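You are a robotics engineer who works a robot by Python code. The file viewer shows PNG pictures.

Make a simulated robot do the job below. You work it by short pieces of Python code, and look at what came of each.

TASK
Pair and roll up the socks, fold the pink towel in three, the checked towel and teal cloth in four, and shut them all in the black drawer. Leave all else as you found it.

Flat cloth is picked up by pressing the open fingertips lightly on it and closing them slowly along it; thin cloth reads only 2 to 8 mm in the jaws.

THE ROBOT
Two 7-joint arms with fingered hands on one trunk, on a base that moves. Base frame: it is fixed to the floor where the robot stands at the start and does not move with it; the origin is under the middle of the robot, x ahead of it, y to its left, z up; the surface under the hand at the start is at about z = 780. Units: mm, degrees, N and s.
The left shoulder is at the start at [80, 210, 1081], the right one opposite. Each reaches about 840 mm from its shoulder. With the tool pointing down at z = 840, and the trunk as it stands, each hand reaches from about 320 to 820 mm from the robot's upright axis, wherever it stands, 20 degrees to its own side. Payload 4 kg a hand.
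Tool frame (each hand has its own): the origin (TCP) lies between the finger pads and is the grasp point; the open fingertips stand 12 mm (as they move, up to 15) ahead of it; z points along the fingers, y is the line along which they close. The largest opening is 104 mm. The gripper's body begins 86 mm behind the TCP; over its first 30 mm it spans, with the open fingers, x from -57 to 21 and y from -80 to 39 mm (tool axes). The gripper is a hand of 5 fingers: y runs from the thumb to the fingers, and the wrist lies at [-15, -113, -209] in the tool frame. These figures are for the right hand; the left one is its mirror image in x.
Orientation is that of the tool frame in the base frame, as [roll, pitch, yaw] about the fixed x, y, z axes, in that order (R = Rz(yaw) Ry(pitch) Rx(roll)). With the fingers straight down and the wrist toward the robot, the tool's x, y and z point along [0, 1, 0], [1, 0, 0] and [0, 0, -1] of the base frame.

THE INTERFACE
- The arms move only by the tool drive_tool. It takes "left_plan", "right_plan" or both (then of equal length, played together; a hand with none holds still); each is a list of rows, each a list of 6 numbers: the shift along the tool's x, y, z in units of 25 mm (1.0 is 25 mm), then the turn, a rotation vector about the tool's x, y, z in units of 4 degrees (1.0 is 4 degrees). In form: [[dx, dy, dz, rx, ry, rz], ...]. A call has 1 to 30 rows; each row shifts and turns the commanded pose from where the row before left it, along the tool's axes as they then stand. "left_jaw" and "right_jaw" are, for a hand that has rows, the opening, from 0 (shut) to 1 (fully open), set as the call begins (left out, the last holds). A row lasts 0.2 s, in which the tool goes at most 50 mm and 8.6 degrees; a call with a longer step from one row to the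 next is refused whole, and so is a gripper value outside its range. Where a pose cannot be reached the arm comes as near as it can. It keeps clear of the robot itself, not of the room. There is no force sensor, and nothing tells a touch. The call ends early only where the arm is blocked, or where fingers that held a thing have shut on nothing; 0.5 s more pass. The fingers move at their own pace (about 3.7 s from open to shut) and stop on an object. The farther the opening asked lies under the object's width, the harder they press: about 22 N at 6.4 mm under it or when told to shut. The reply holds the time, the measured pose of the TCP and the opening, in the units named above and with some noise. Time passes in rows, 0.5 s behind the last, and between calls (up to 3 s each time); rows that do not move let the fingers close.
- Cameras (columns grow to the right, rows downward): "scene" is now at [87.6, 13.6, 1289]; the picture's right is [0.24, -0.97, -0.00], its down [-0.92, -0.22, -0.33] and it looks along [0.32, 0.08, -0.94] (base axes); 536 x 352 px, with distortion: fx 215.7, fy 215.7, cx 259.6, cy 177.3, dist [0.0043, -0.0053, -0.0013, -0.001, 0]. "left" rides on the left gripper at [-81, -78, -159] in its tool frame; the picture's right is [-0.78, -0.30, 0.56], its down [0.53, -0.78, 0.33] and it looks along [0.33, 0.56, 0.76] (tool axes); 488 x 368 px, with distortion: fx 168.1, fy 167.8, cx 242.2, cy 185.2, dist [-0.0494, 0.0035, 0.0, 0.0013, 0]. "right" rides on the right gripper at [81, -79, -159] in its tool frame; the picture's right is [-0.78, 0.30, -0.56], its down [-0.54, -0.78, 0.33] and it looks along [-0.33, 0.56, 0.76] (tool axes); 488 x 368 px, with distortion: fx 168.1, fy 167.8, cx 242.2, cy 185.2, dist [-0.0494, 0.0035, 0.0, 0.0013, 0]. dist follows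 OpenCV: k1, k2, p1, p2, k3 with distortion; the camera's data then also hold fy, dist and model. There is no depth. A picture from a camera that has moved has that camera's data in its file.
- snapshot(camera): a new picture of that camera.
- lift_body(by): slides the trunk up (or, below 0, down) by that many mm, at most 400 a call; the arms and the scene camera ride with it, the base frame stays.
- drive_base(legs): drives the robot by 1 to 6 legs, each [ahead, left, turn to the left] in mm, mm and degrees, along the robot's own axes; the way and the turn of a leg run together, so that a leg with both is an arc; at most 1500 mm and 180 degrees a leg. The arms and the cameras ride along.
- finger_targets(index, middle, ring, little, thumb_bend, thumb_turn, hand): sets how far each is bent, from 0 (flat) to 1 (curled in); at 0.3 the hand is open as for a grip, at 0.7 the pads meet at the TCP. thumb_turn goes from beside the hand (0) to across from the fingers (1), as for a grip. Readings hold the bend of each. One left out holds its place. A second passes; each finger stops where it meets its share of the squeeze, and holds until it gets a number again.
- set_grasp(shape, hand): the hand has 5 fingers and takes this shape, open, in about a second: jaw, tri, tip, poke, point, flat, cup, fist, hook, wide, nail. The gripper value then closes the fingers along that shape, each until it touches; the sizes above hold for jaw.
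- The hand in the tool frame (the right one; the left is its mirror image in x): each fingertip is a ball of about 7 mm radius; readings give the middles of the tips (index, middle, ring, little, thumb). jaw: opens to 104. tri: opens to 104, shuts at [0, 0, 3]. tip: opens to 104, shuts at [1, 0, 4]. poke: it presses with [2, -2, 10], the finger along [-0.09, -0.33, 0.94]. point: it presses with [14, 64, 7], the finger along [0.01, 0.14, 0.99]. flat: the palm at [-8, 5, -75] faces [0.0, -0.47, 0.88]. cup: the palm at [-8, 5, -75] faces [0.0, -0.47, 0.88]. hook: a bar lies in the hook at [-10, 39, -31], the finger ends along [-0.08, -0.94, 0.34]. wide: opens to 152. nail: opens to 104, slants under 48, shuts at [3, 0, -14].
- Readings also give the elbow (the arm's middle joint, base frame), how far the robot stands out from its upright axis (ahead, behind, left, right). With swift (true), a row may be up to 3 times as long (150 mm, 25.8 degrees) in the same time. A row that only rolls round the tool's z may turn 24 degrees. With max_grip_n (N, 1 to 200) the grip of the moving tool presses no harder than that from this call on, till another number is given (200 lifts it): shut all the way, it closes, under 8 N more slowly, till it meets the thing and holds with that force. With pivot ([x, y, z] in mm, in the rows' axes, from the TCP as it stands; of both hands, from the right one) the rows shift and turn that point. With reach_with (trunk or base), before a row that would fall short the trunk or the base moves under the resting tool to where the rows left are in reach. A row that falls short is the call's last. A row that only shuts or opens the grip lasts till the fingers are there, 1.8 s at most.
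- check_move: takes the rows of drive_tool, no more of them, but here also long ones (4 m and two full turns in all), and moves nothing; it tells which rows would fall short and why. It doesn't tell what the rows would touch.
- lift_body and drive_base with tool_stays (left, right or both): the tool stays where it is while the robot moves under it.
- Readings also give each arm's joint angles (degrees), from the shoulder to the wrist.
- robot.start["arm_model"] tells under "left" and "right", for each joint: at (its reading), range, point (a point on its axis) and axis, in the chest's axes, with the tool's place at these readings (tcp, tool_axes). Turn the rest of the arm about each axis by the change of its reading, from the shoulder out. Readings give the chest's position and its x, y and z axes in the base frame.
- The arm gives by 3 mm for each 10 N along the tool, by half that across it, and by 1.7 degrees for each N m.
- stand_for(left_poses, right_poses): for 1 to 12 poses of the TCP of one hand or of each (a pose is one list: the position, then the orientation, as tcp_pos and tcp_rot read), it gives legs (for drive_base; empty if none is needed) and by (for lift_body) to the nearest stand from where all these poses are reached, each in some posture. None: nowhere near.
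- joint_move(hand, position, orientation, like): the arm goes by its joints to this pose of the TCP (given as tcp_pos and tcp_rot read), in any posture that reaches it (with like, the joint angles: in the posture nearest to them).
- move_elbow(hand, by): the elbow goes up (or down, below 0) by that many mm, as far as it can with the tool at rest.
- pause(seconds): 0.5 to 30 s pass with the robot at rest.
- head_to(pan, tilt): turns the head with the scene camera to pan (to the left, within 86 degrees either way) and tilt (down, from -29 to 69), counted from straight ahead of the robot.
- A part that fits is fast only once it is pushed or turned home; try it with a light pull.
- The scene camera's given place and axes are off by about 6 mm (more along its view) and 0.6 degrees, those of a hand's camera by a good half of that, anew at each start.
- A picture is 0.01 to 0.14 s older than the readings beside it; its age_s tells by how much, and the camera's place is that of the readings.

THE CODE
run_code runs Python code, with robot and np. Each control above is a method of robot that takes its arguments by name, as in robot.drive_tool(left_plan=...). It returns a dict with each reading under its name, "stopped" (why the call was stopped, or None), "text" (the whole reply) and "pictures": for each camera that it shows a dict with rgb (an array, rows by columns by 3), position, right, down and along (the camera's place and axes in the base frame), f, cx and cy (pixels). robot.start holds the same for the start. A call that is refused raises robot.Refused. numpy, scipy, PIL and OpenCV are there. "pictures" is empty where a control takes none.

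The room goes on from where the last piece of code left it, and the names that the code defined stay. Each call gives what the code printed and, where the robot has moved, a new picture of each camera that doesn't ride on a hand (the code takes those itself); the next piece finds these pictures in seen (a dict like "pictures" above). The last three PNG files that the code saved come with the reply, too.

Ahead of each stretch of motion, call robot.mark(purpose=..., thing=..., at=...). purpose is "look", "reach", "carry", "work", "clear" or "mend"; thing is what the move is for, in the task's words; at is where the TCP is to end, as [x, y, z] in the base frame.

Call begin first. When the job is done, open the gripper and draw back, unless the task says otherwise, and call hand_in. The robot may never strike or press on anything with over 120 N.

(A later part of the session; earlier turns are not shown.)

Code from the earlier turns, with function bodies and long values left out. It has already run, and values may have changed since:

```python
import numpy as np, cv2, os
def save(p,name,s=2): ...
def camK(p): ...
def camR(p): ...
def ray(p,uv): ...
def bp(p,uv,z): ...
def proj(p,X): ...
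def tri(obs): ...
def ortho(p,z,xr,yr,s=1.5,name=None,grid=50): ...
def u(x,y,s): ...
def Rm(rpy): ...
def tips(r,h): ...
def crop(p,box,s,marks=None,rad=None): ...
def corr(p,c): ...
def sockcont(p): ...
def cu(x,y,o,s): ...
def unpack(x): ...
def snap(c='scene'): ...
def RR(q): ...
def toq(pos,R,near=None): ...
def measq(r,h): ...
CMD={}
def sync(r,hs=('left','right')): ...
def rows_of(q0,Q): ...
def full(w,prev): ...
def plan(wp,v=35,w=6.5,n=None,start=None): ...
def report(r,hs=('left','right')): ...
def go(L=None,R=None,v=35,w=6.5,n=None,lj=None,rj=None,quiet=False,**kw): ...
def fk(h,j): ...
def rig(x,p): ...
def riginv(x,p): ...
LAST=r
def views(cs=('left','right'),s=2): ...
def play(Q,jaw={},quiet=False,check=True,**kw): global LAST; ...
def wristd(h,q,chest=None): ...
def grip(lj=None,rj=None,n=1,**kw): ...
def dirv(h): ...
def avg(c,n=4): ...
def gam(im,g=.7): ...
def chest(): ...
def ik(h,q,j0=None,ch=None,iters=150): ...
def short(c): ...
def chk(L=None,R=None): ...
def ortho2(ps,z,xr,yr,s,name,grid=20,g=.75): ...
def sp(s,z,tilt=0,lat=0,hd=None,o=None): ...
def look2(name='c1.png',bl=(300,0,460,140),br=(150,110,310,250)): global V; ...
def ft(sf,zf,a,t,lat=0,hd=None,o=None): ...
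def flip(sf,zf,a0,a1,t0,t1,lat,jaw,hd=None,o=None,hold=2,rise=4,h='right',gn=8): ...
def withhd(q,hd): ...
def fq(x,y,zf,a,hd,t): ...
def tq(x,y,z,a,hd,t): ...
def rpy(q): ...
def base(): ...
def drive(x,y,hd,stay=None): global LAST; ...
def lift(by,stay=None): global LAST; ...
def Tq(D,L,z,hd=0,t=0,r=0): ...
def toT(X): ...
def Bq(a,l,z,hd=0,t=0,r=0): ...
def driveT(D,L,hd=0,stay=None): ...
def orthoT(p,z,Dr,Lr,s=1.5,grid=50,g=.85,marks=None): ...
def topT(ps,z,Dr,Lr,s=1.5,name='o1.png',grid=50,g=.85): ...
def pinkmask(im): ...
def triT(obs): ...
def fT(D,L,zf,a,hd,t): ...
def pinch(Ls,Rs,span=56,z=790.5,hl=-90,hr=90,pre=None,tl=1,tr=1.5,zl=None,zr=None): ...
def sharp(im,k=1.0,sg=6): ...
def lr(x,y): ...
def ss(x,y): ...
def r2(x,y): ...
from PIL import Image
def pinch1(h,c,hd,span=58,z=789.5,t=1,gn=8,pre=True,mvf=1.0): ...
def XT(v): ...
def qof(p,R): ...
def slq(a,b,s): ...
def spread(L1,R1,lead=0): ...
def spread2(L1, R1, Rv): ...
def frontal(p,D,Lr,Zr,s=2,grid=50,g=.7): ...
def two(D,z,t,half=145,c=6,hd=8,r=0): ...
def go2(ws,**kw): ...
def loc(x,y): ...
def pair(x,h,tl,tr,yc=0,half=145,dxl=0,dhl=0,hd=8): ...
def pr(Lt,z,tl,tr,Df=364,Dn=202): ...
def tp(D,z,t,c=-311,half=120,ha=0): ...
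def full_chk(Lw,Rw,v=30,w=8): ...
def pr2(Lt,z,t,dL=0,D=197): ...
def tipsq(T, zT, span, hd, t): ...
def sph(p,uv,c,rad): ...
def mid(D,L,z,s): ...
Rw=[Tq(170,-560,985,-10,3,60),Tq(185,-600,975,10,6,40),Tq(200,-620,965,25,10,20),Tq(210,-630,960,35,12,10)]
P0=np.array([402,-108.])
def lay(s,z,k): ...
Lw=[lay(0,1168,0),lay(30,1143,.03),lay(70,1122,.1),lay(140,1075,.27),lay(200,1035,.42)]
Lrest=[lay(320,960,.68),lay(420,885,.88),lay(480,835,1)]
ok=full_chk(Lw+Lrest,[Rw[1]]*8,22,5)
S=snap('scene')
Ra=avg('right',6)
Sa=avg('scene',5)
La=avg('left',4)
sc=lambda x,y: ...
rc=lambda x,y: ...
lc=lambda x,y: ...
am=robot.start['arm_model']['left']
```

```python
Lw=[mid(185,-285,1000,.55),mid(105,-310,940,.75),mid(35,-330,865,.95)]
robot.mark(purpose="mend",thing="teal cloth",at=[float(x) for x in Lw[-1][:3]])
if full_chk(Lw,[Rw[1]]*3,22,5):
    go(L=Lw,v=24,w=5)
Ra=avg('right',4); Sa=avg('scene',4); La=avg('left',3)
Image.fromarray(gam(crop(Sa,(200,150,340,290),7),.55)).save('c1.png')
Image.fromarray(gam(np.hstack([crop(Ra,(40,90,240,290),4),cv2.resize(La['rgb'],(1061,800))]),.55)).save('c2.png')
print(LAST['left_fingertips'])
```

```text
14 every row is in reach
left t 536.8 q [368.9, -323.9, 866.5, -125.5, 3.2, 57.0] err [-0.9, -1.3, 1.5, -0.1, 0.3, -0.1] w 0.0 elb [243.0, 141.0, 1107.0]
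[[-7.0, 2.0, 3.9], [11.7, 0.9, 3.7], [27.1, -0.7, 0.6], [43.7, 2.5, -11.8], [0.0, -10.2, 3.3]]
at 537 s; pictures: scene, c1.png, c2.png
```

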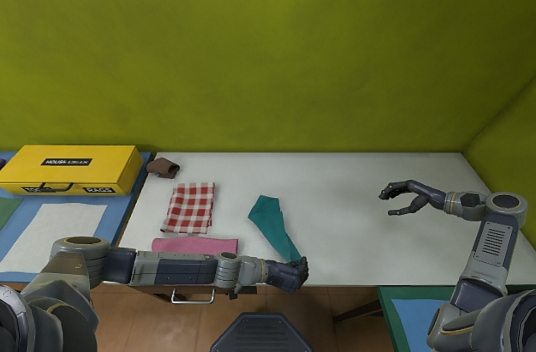

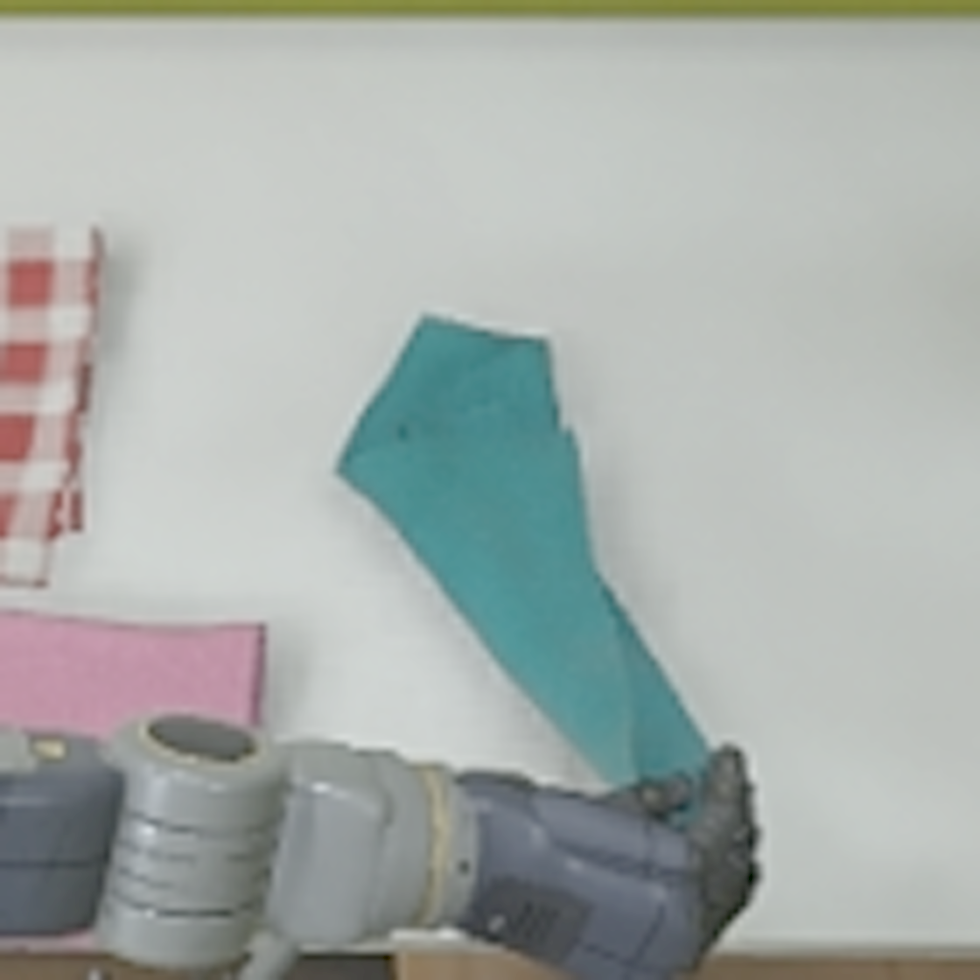

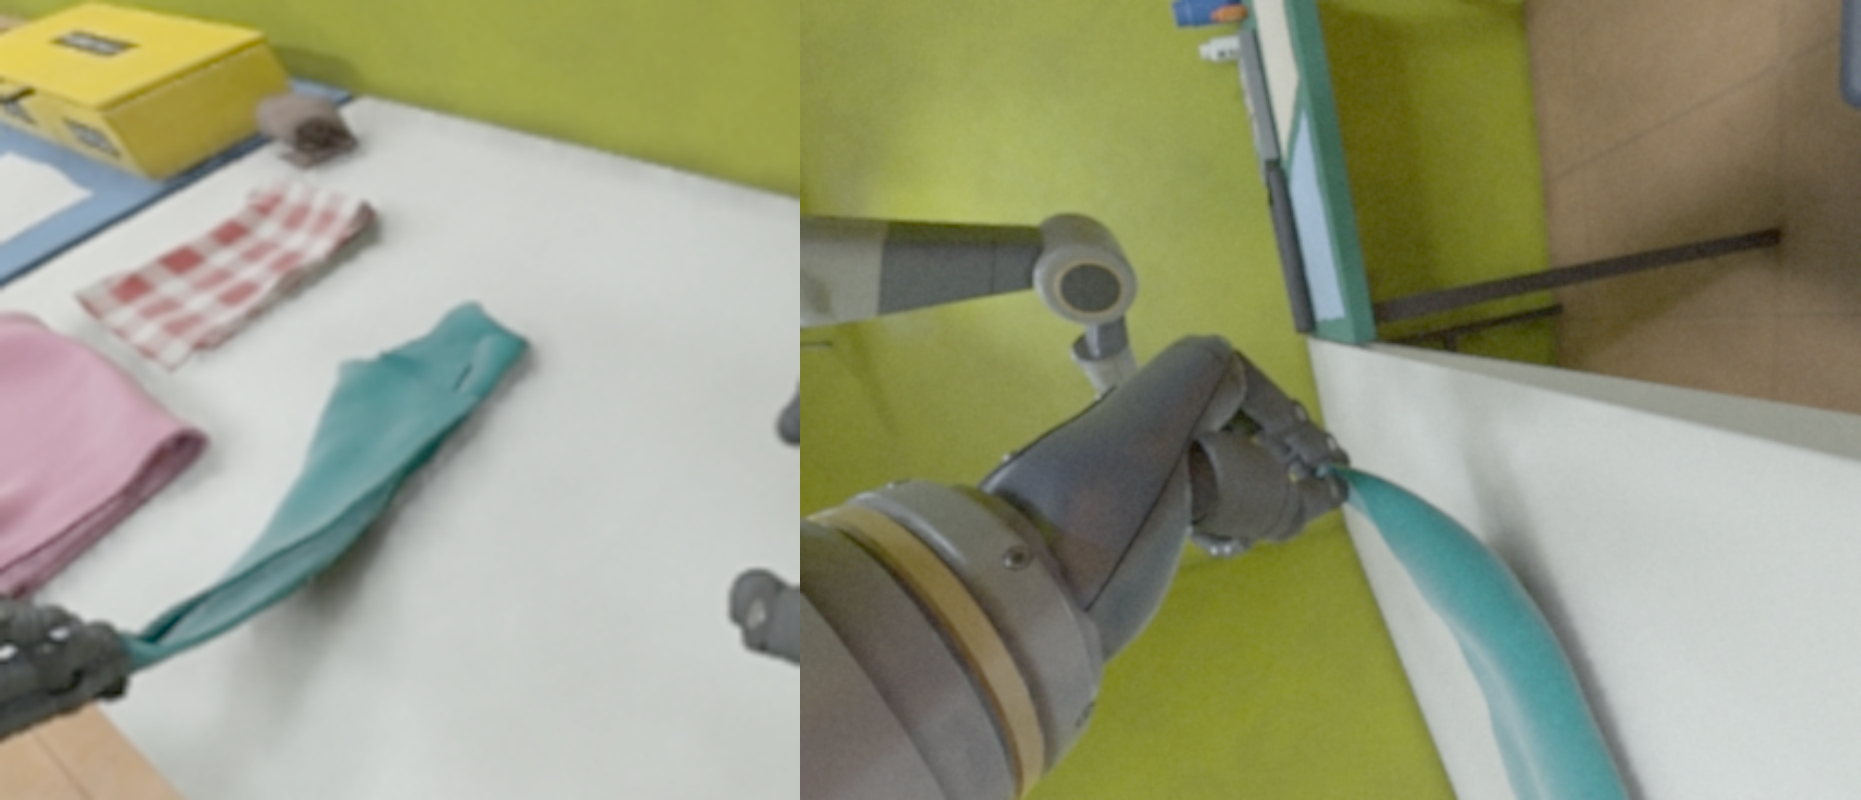

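```python
def enh(im,ch=1,lo=1,hi=99):
    a=im.astype(float); m=(a[...,1]-a[...,0])>22
    g=a[...,1]*.6+a[...,2]*.4; l,h=np.percentile(g[m],[lo,hi]); g=np.clip((g-l)/(h-l),0,1)*230
    g[~m]=255; return np.dstack([g]*3).astype(np.uint8)
Ra=avg('right',10); Sa=avg('scene',10)
a=crop(Sa,(240,188,310,268),11); b=crop(Ra,(65,155,185,265),8)
Image.fromarray(np.hstack([enh(a),enh(b)])).save('c1.png')
topT([Sa,Ra],790,(0,400),(-400,-100),2.5,'o1.png',g=.55)
```

```text
at 537 s; pictures: c1.png, o1.png
```

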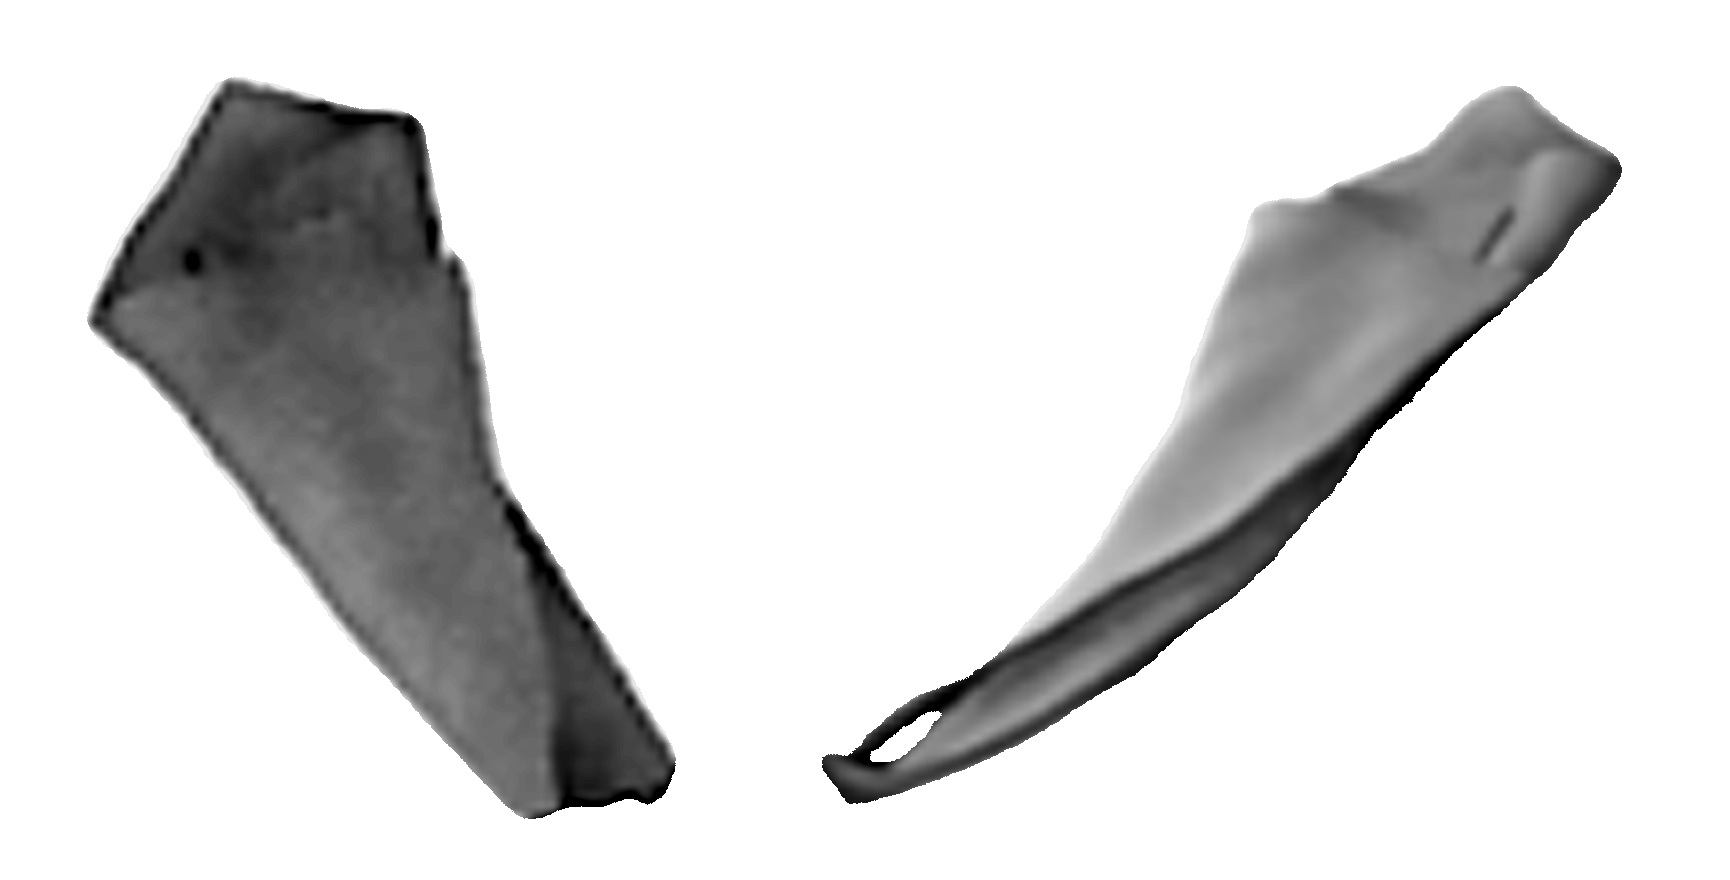

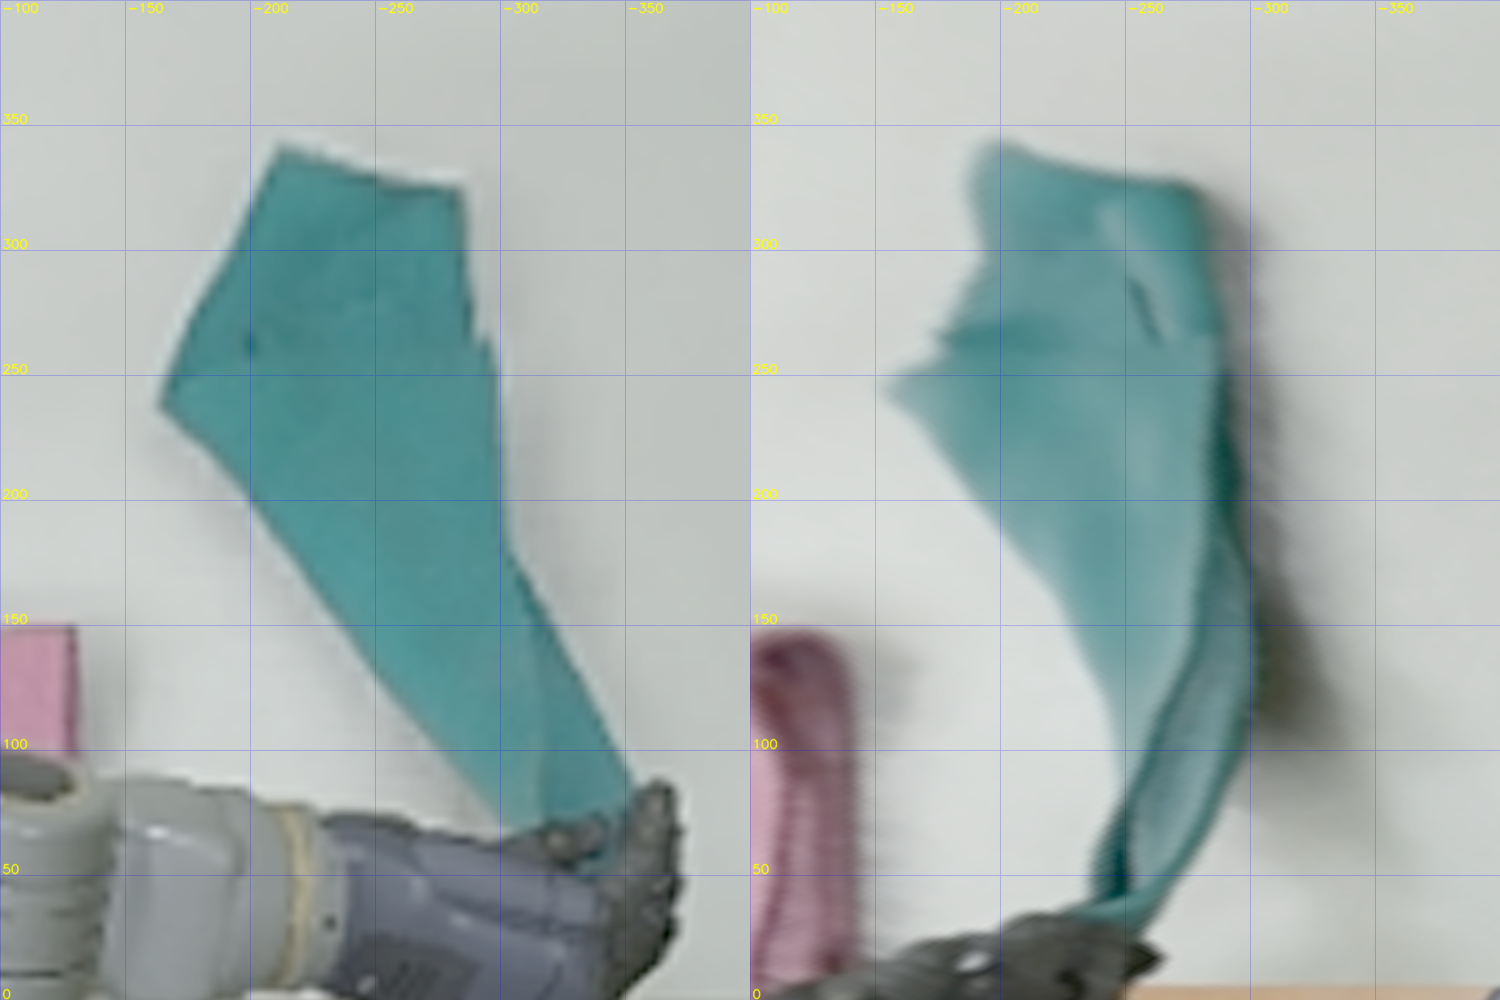

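```python
sc=lambda x,y: cu(x,y,(240,188),11); rc=lambda x,y: cu(x-770,y,(65,155),8)
def dens(P,n=200):
    P=np.array(P,float); t=np.r_[0,np.cumsum(np.linalg.norm(np.diff(P,axis=0),axis=1))]; tt=np.linspace(0,t[-1],n); return np.c_[np.interp(tt,t,P[:,0]),np.interp(tt,t,P[:,1])]
def match(pa,A_,pb,B_):
    Bd=dens(B_)
    for a in A_:
        best=min(((sum(tri([(pa,a),(pb,b)])[1]),i) for i,b in enumerate(Bd)))
        print(triT([(pa,a),(pb,Bd[best[1]])]))
eS=[sc(*x) for x in [(458,256),(470,290),(478,370),(495,470),(520,550),(545,630),(553,720)]]
eR=[rc(*x) for x in [(1535,265),(1500,305),(1430,360),(1340,440),(1240,510),(1130,575),(1000,660),(930,690),(860,750)]]
print('flap edge'); match(Sa,eS,Ra,eR)
print('under layer right side')
eS=[sc(*x) for x in [(418,120),(430,190),(440,245),(520,510),(570,590),(620,670),(672,755)]]
eR=[rc(*x) for x in [(1620,165),(1590,215),(1545,265),(1430,370),(1340,470),(1280,540),(1150,655),(1020,735),(900,790)]]
match(Sa,eS,Ra,eR)
print(LAST['trunk travel left (down, up)'],LAST['left_joint angles'],LAST['right_joint angles'])
```

```text
flap edge
(array([ 259.9, -294.8,  799.1]), array([0.1, 0.1]))
(array([ 244.8, -298.1,  800.9]), array([0.1, 0.1]))
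(array([ 212.8, -298.6,  804.2]), array([0., 0.]))
(array([ 174.5, -301.5,  808.7]), array([0.1, 0.1]))
(array([ 141.8, -306.4,  820.3]), array([0. , 0.1]))
(array([ 111.3, -310.5,  833.2]), array([0. , 0.1]))
(array([  81. , -309.8,  841. ]), array([0., 0.]))
under layer right side
(array([ 317.9, -283.4,  797. ]), array([0., 0.]))
(array([ 290.6, -286.9,  791.9]), array([0.1, 0.1]))
(array([ 268. , -289.4,  791.9]), array([0., 0.]))
(array([ 161.8, -309.4,  804.6]), array([0.1, 0.1]))
(array([ 130.8, -321.9,  815.3]), array([0., 0.]))
(array([ 100.3, -333. ,  828.9]), array([0., 0.]))
(array([  68. , -342.1,  850.5]), array([0. , 0.1]))
[-686.0, 154.0] [41.2, 44.6, -132.2, 91.7, -4.7, 4.2, -27.1] [71.0, 35.1, -34.1, 67.9, 75.9, -91.9, -32.7]
at 537 s; pictures: none, as the robot has not moved
```

```python
span=44
P1=tipsq((236,-345),797,span,80,42)
print(P1, toT(P1))
ch=chest(); print(ch[0])
ch2=(ch[0]-np.array([0,0,115.]),ch[1])
for q in [P1,tipsq((240,-272),803,span,80,42)]:
    print(ik('right',q,ch=ch2)[:2])
print(ik('left',CMD['left'],ch=ch2)[:2])
for q in [Tq(200,-420,1060,0,15),Tq(385,-420,915,0,15),Tq(250,-420,804,0,45)]: print('R',ik('right',q,ch=ch2)[:2])
for q in [Tq(200,-180,1060,0,15),Tq(385,-180,915,0,15),Tq(250,-180,804,0,45)]: print('L',ik('left',q,ch=ch2,j0=[20,30,-20,100,0,-90,0])[:2])
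```

```text
[ 571.62351035 -297.25039855  814.32188023   87.5          42.
    0.        ] [ 238.4323298  -331.20557224]
[  57.8 -252.4 1311.4]
(array([  38.70997695,   32.14941783,  -42.53755175,   53.00676604,
        101.4719265 ,  -83.55704992, -100.28883419]), np.float64(0.03031550191744869))
(array([ 32.08004118,  30.28049162, -45.47753833,  57.69485839,
       102.51614795, -73.33665421, -96.53815305]), np.float64(0.030429455478665525))
(array([  36.3860553 ,   61.12689132, -126.28599333,  112.02629224,
          4.86770056,   -8.72316821,  -21.22021036]), np.float64(0.012300744915991589))
R (array([  44.20785043,   49.2349838 ,  -48.94735126,  127.7456412 ,
         26.69648619, -103.29641585,   31.73898632]), np.float64(0.03519766220705512))
R (array([ 31.66439041,  43.05006076, -49.47877221,  82.57643087,
        14.38625078, -61.670243  ,  22.98003892]), np.float64(0.03412412670454556))
R (array([  69.69019301,  -23.14480776,  -44.68748412,   92.25260503,
         85.53845745,  -23.85079319, -106.73612074]), np.float64(0.05254440239059661))
L (array([  -7.61562873,   43.47448266,  -31.40832476,  118.18187036,
        -10.45052994, -114.        ,   32.16216541]), np.float64(0.04480554070718881))
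L (array([ -2.42455242,  41.27324064, -29.44457814,  75.49892529,
        -7.62289895, -67.38206732,  33.77633989]), np.float64(0.01549434110693515))
L (array([  1.98814459,  -4.65092257, -35.08903818,  84.81786719,
       -91.67699377, -33.32139285,  94.16407592]), np.float64(0.08379719434974173))
at 537 s; pictures: none, as the robot has not moved
```

```python
robot.mark(purpose="mend",thing="teal cloth",at=[float(x) for x in P1[:3]])
lift(-115,'left')
Rw=[Tq(220,-470,852,55,25,5),P1]
if chk(R=Rw):
    go(R=Rw,v=[32,22],w=7,rj=(span-14)/104)
Ra=avg('right',6); Sa=avg('scene',5)
Image.fromarray(gam(crop(Ra,(100,60,360,300),4),.5)).save('c1.png')
Image.fromarray(gam(crop(Sa,(220,150,380,290),6),.55)).save('c2.png')
print(LAST['right_fingertips'],LAST['left_fingertips'])
```

```text
chest z 1195.7
left t 539.1 q [369.2, -323.6, 867.9, -125.4, 3.3, 56.9] err [0.0, 0.0, 0.0, 0.0, 0.0, 0.0] w 0.0 elb [291.0, 164.0, 1061.0]
right t 539.1 q [555.0, -571.3, 861.3, 17.6, 6.1, 39.9] err [0.0, 0.0, 0.0, 0.0, 0.0, 0.0] w 37.3 elb [220.0, -599.0, 941.0]
['every row is in reach']
right t 542.9 q [573.2, -296.7, 814.4, 87.4, 42.3, -0.1] err [1.6, 0.6, 0.1, -0.1, 0.3, -0.1] w 29.0 elb [277.0, -535.0, 932.0]
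[[5.5, 23.3, 4.4], [-11.9, 21.9, 4.2], [-26.5, 22.8, 0.2], [-43.5, 24.5, -12.3], [0.2, -23.1, 3.2]] [[-7.0, 2.0, 3.9], [11.7, 0.9, 3.7], [27.1, -0.7, 0.6], [43.7, 2.5, -11.8], [0.0, -10.2, 3.3]]
at 543 s; pictures: scene, c1.png, c2.png
```

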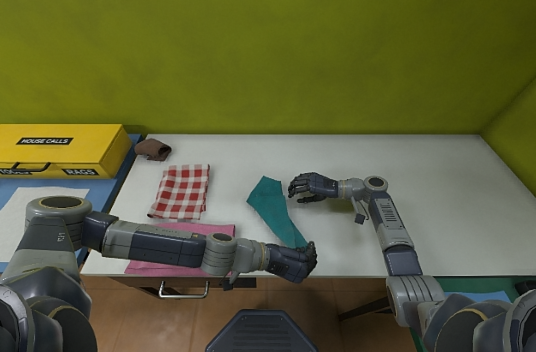

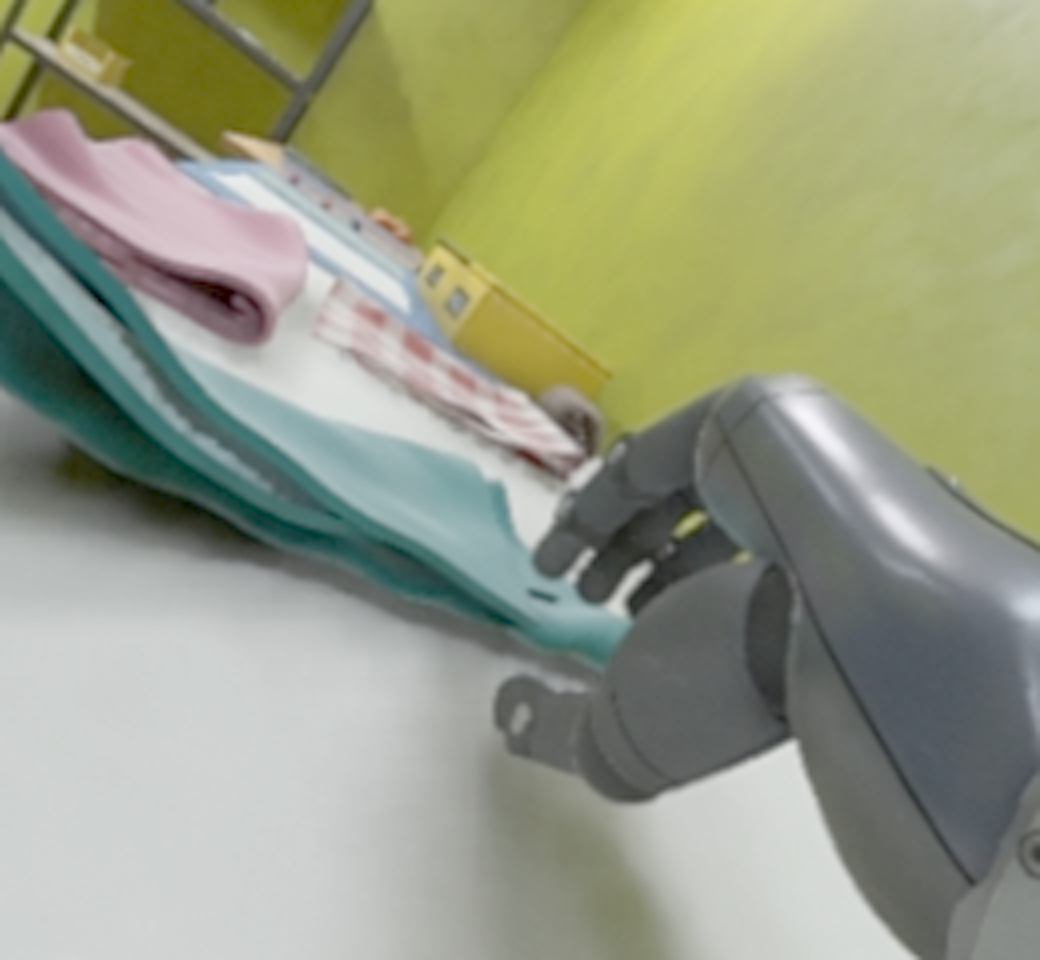

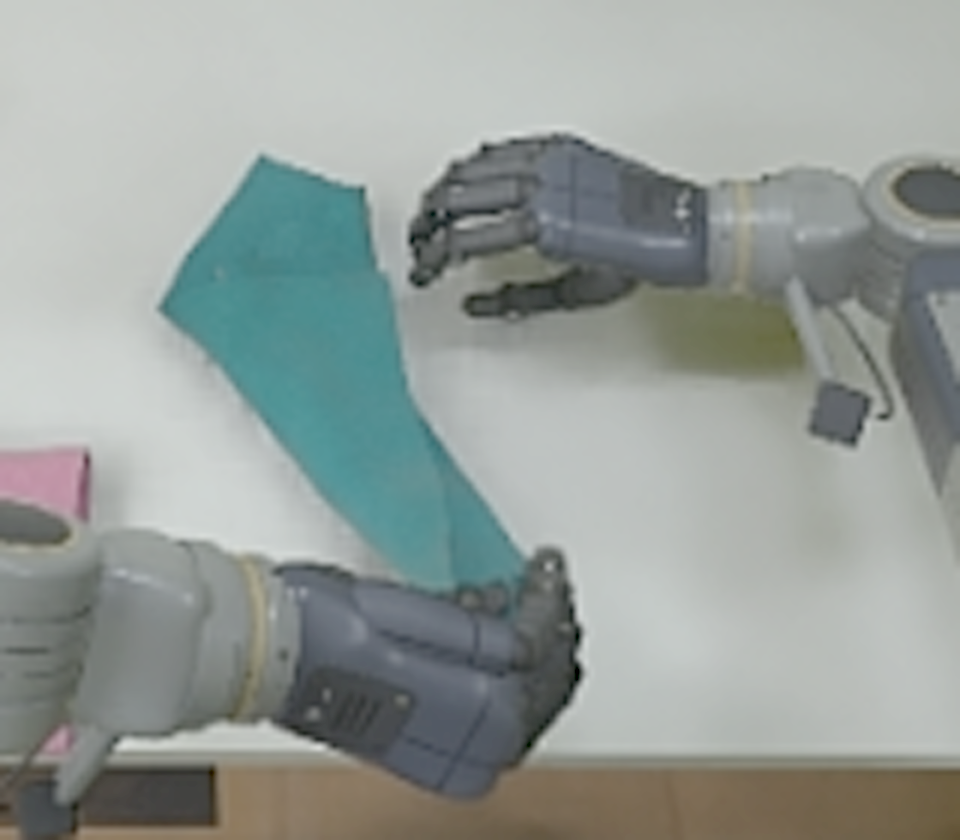

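```python
Ra=avg('right',10)
def TX(D,L,z): return Tq(D,L,z)[:3]
mk=[TX(259.9,-294.8,799.1),TX(244.8,-298.1,800.9),TX(212.8,-298.6,804.2),TX(174.5,-301.5,808.7),TX(141.8,-306.4,820.3)]
im=crop(Ra,(150,150,270,250),10,marks=mk,rad=1.2)
a=im.astype(float); a=np.clip((a/255)**.55*1.7-.35,0,1)*255
Image.fromarray(a.astype(np.uint8)).save('c1.png')
def onz(p,uv,z):
    v=ray(p,uv)[0]; o=p['position']; X=o+v*(z-o[2])/v[2]; return np.r_[toT(X),z].round(1)
for uv in [(200,208),(217,213.5),(228,217),(185,202)]:
    print(uv,[onz(Ra,uv,z) for z in (782,786,790)])
```

```text
(200, 208) [array([ 214.8, -285.1,  782. ]), array([ 211.5, -292.9,  786. ]), array([ 208.2, -300.7,  790. ])]
(217, 213.5) [array([ 244.1, -278.4,  782. ]), array([ 239.5, -286.5,  786. ]), array([ 235. , -294.5,  790. ])]
(228, 217) [array([ 265.9, -273.2,  782. ]), array([ 260.5, -281.5,  786. ]), array([ 255.1, -289.8,  790. ])]
(185, 202) [array([ 192.7, -287.5,  782. ]), array([ 190.2, -295.2,  786. ]), array([ 187.8, -303. ,  790. ])]
at 543 s; pictures: c1.png
```

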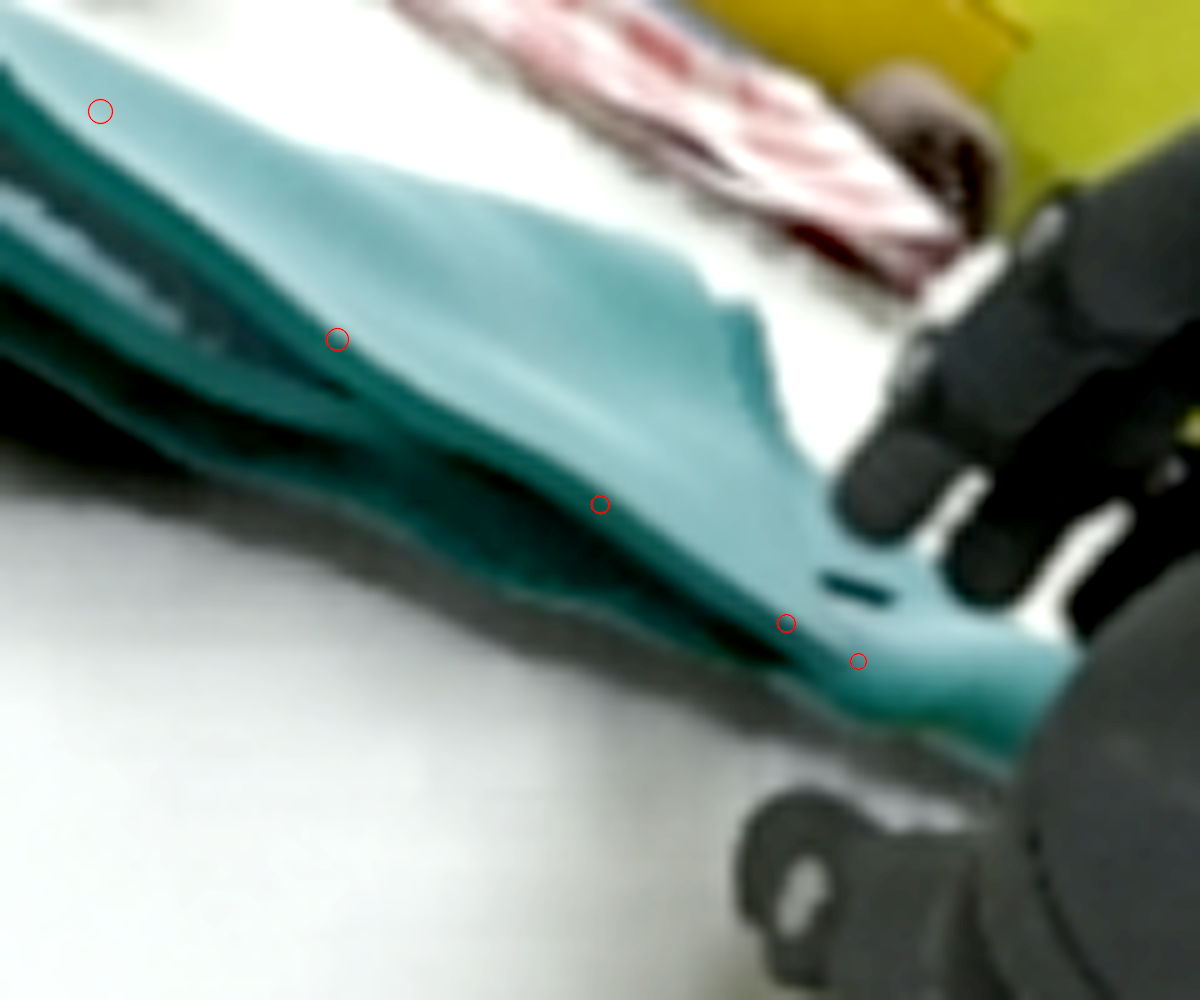

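```python
W=[tipsq(T,z,span+2,80,42) for T,z in [((214,-318),793.5),((214,-299),794),((215,-290),801),((222,-282),807),((238,-279),810)]]
robot.mark(purpose="mend",thing="teal cloth",at=[float(x) for x in W[-1][:3]])
go(R=W,v=[14,9,6,6,8])
Ra=avg('right',5); Sa=avg('scene',4)
Image.fromarray(gam(np.hstack([crop(Ra,(170,150,310,290),6),crop(Sa,(240,165,324,249),10)]),.5)).save('c1.png')
print(LAST['right_fingertips'])
```

```text
right t 546.0 q [566.4, -230.2, 827.2, 87.3, 42.2, -0.1] err [1.4, 0.6, -0.8, -0.2, 0.2, -0.1] w 29.4 elb [275.0, -519.0, 927.0]
[[5.5, 23.3, 4.4], [-11.9, 21.9, 4.2], [-26.5, 22.8, 0.2], [-43.5, 24.5, -12.3], [0.2, -23.1, 3.2]]
at 546 s; pictures: scene, c1.png
```

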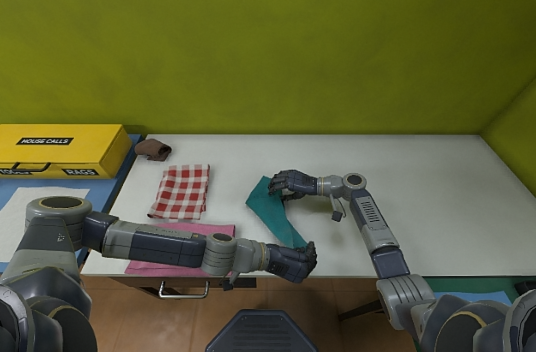

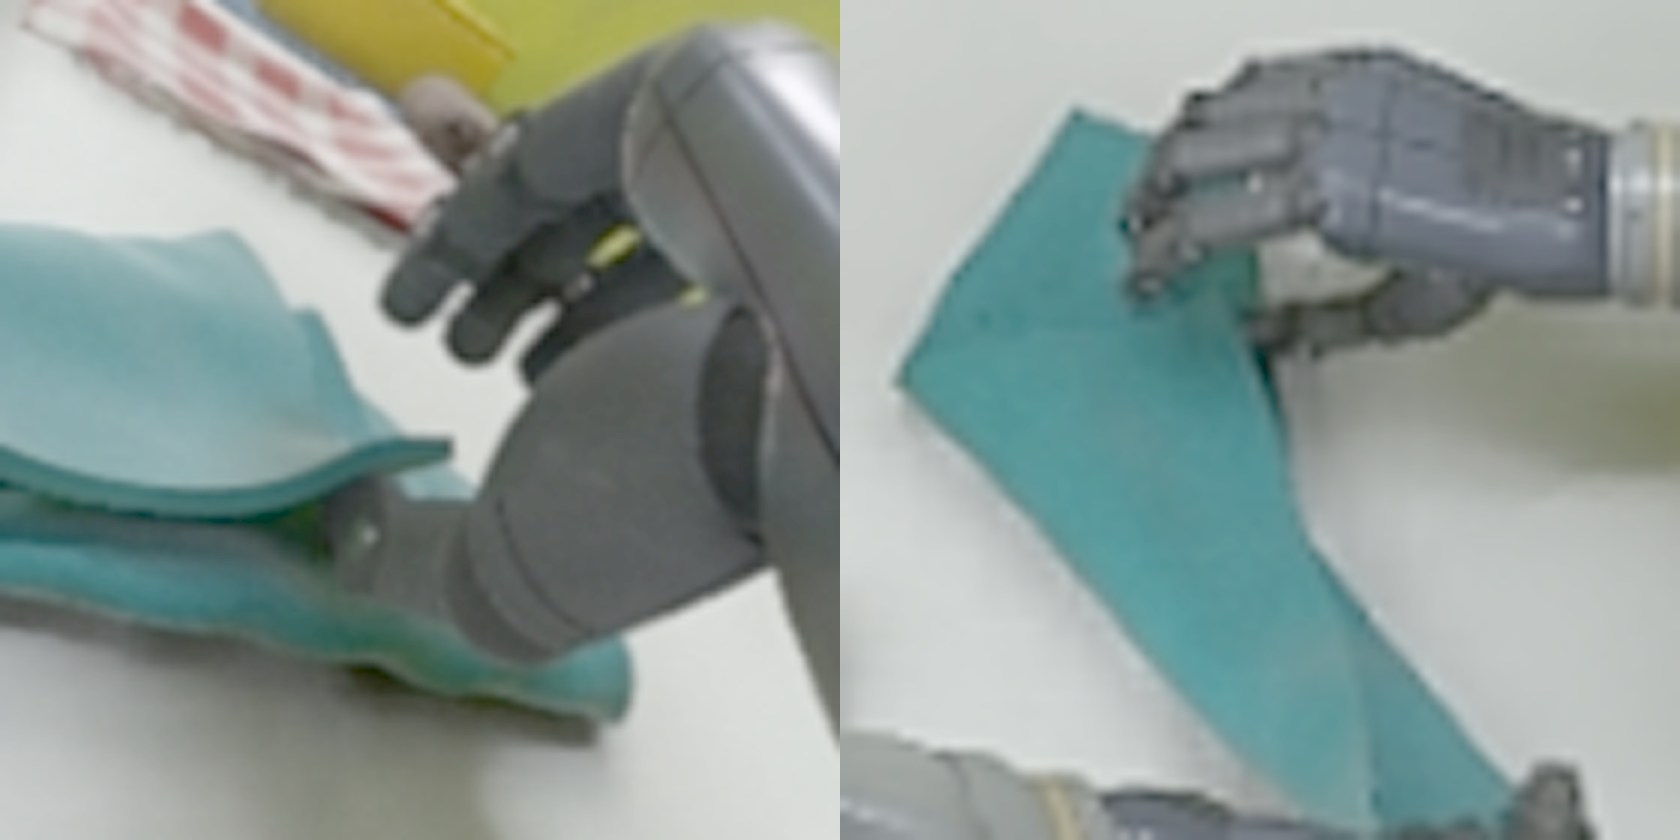

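```python
Ra=avg('right',10); Sa=avg('scene',12)
def tipsW(h):
    q=measq(LAST,h); R=RR(q); return [q[:3]+R@np.array(t) for t in LAST[h+'_fingertips']]
tw=tipsW('right'); print([np.r_[toT(x),x[2]].round(1) for x in tw])
a=crop(Sa,(262,175,302,215),22,marks=[tw[4],tw[0],tw[1]],rad=7); b=crop(Ra,(205,205,260,260),16,marks=[tw[4]],rad=7)
f=lambda a:(np.clip((a/255.)**.55*1.9-.4,0,1)*255).astype(np.uint8)
Image.fromarray(np.hstack([f(a),f(b)])).save('c1.png')
```

```text
[array([ 240.2, -243.2,  839.6]), array([ 257.1, -247.4,  838.8]), array([ 271.1, -252. ,  842.4]), array([ 286.5, -262.1,  852.8]), array([ 239.2, -278.7,  809.3])]
at 546 s; pictures: c1.png
```

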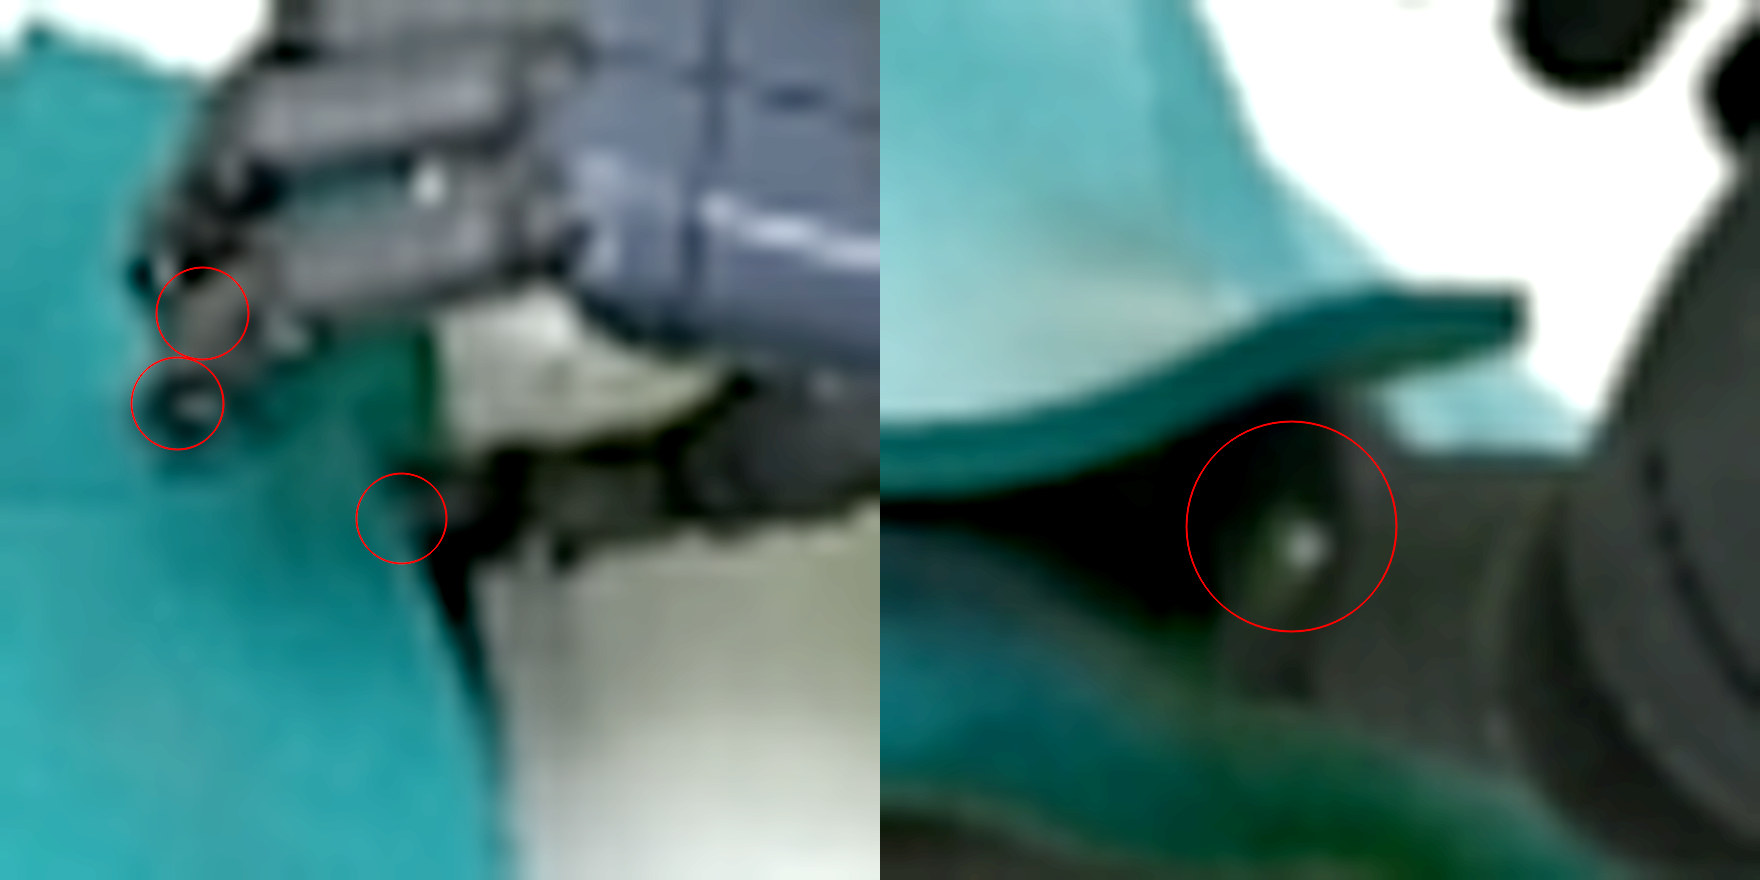

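```python
W=[tipsq((239,-277),809,s_,80,t_) for s_,t_ in [(34,38),(22,33),(15,30)]]
go(R=W,n=6,rj=0,max_grip_n=8,quiet=True)
r=grip(rj=0)
print(r['right_fingertips'])
Ra=avg('right',8); Sa=avg('scene',6)
tw=tipsW('right')
a=crop(Sa,(262,175,302,215),22,marks=[tw[4]],rad=7); b=crop(Ra,(205,185,285,265),11,marks=[tw[4],tw[0]],rad=7)
Image.fromarray(np.hstack([f(a),f(b)])).save('c1.png')
```

```text
right t 548.0 q [566.6, -238.0, 815.4, 87.2, 30.0, 0.0] err [1.3, 0.7, -0.4, -0.3, -0.0, 0.0] w 0.0 elb [282.0, -527.0, 932.0]
[[6.9, 2.3, 3.7], [-11.6, 4.0, 4.9], [-27.0, -0.4, -0.3], [-42.0, 1.1, -11.4], [0.3, -9.9, 3.8]]
at 548 s; pictures: scene, c1.png
```

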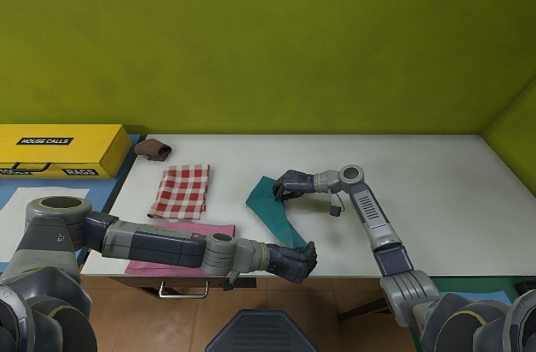

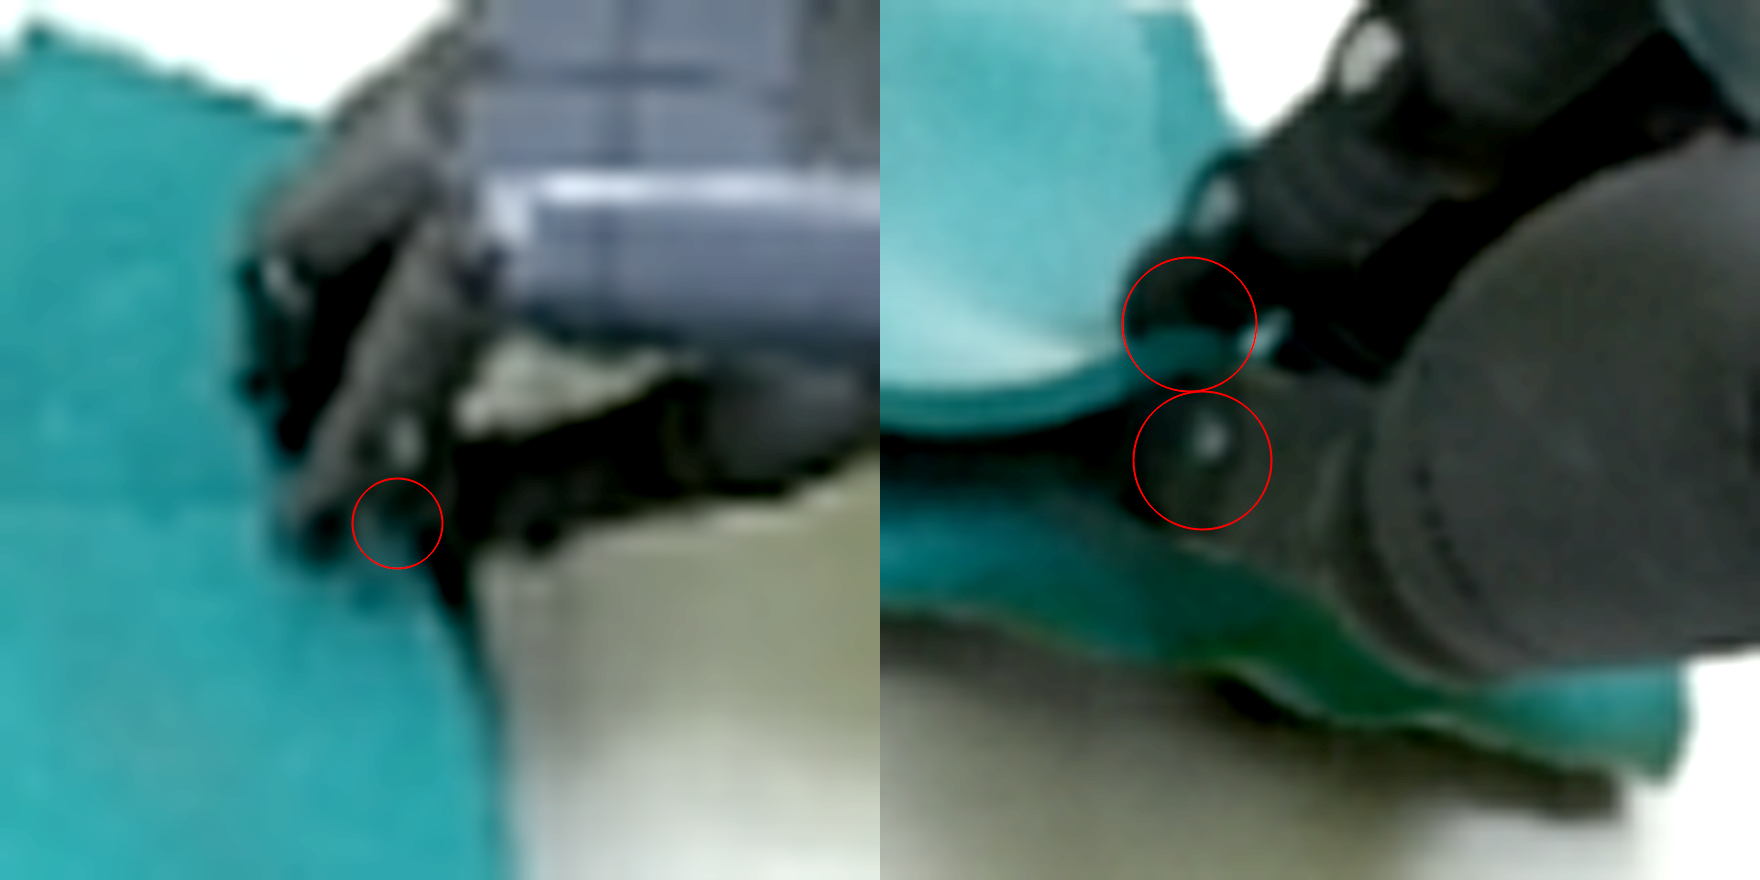

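```python
Lw=[Tq(42,-310,930,-146,2,56),Tq(50,-285,1010,-162,1,53),Tq(55,-270,1085,-175,0,50)]
Rw=[Tq(250,-255,885,84,28),Tq(265,-243,985,90,24),Tq(276,-238,1085,95,20)]
for a_,b_ in zip(Lw,Rw): print(np.linalg.norm(a_[:3]-b_[:3]).round())
robot.mark(purpose="mend",thing="teal cloth",at=[float(x) for x in Rw[-1][:3]])
if full_chk(Lw,Rw,20,5):
    r=go(L=Lw,R=Rw,v=[14,20,22],w=5)
    print(r['left_fingertips'],r['right_fingertips'])
S=snap('scene'); V=views()
Image.fromarray(gam(crop(S,(160,80,400,300),4),.6)).save('c1.png')
```

```text
220.0
220.0
223.0
14 every row is in reach
left t 552.5 q [380.4, -259.1, 1084.1, -167.6, -0.2, 49.9] err [-1.4, 1.4, -0.9, -0.1, -0.2, -0.1] w 0.0 elb [312.1, 172.0, 1280.0]
right t 552.5 q [597.6, -199.5, 1084.9, 102.0, 20.0, 0.2] err [0.9, 0.4, -0.1, -0.5, -0.0, 0.2] w 0.0 elb [434.0, -517.0, 1090.0]
[[-7.0, 2.0, 3.9], [11.3, 1.3, 3.7], [27.1, -0.7, 0.6], [43.7, 2.5, -11.8], [1.0, -9.9, 3.8]] [[6.9, 2.3, 3.7], [-11.6, 4.0, 4.9], [-27.0, -0.4, -0.3], [-42.0, 1.1, -11.4], [0.3, -9.9, 3.8]]
at 554 s; pictures: scene, hands.png, c1.png
```

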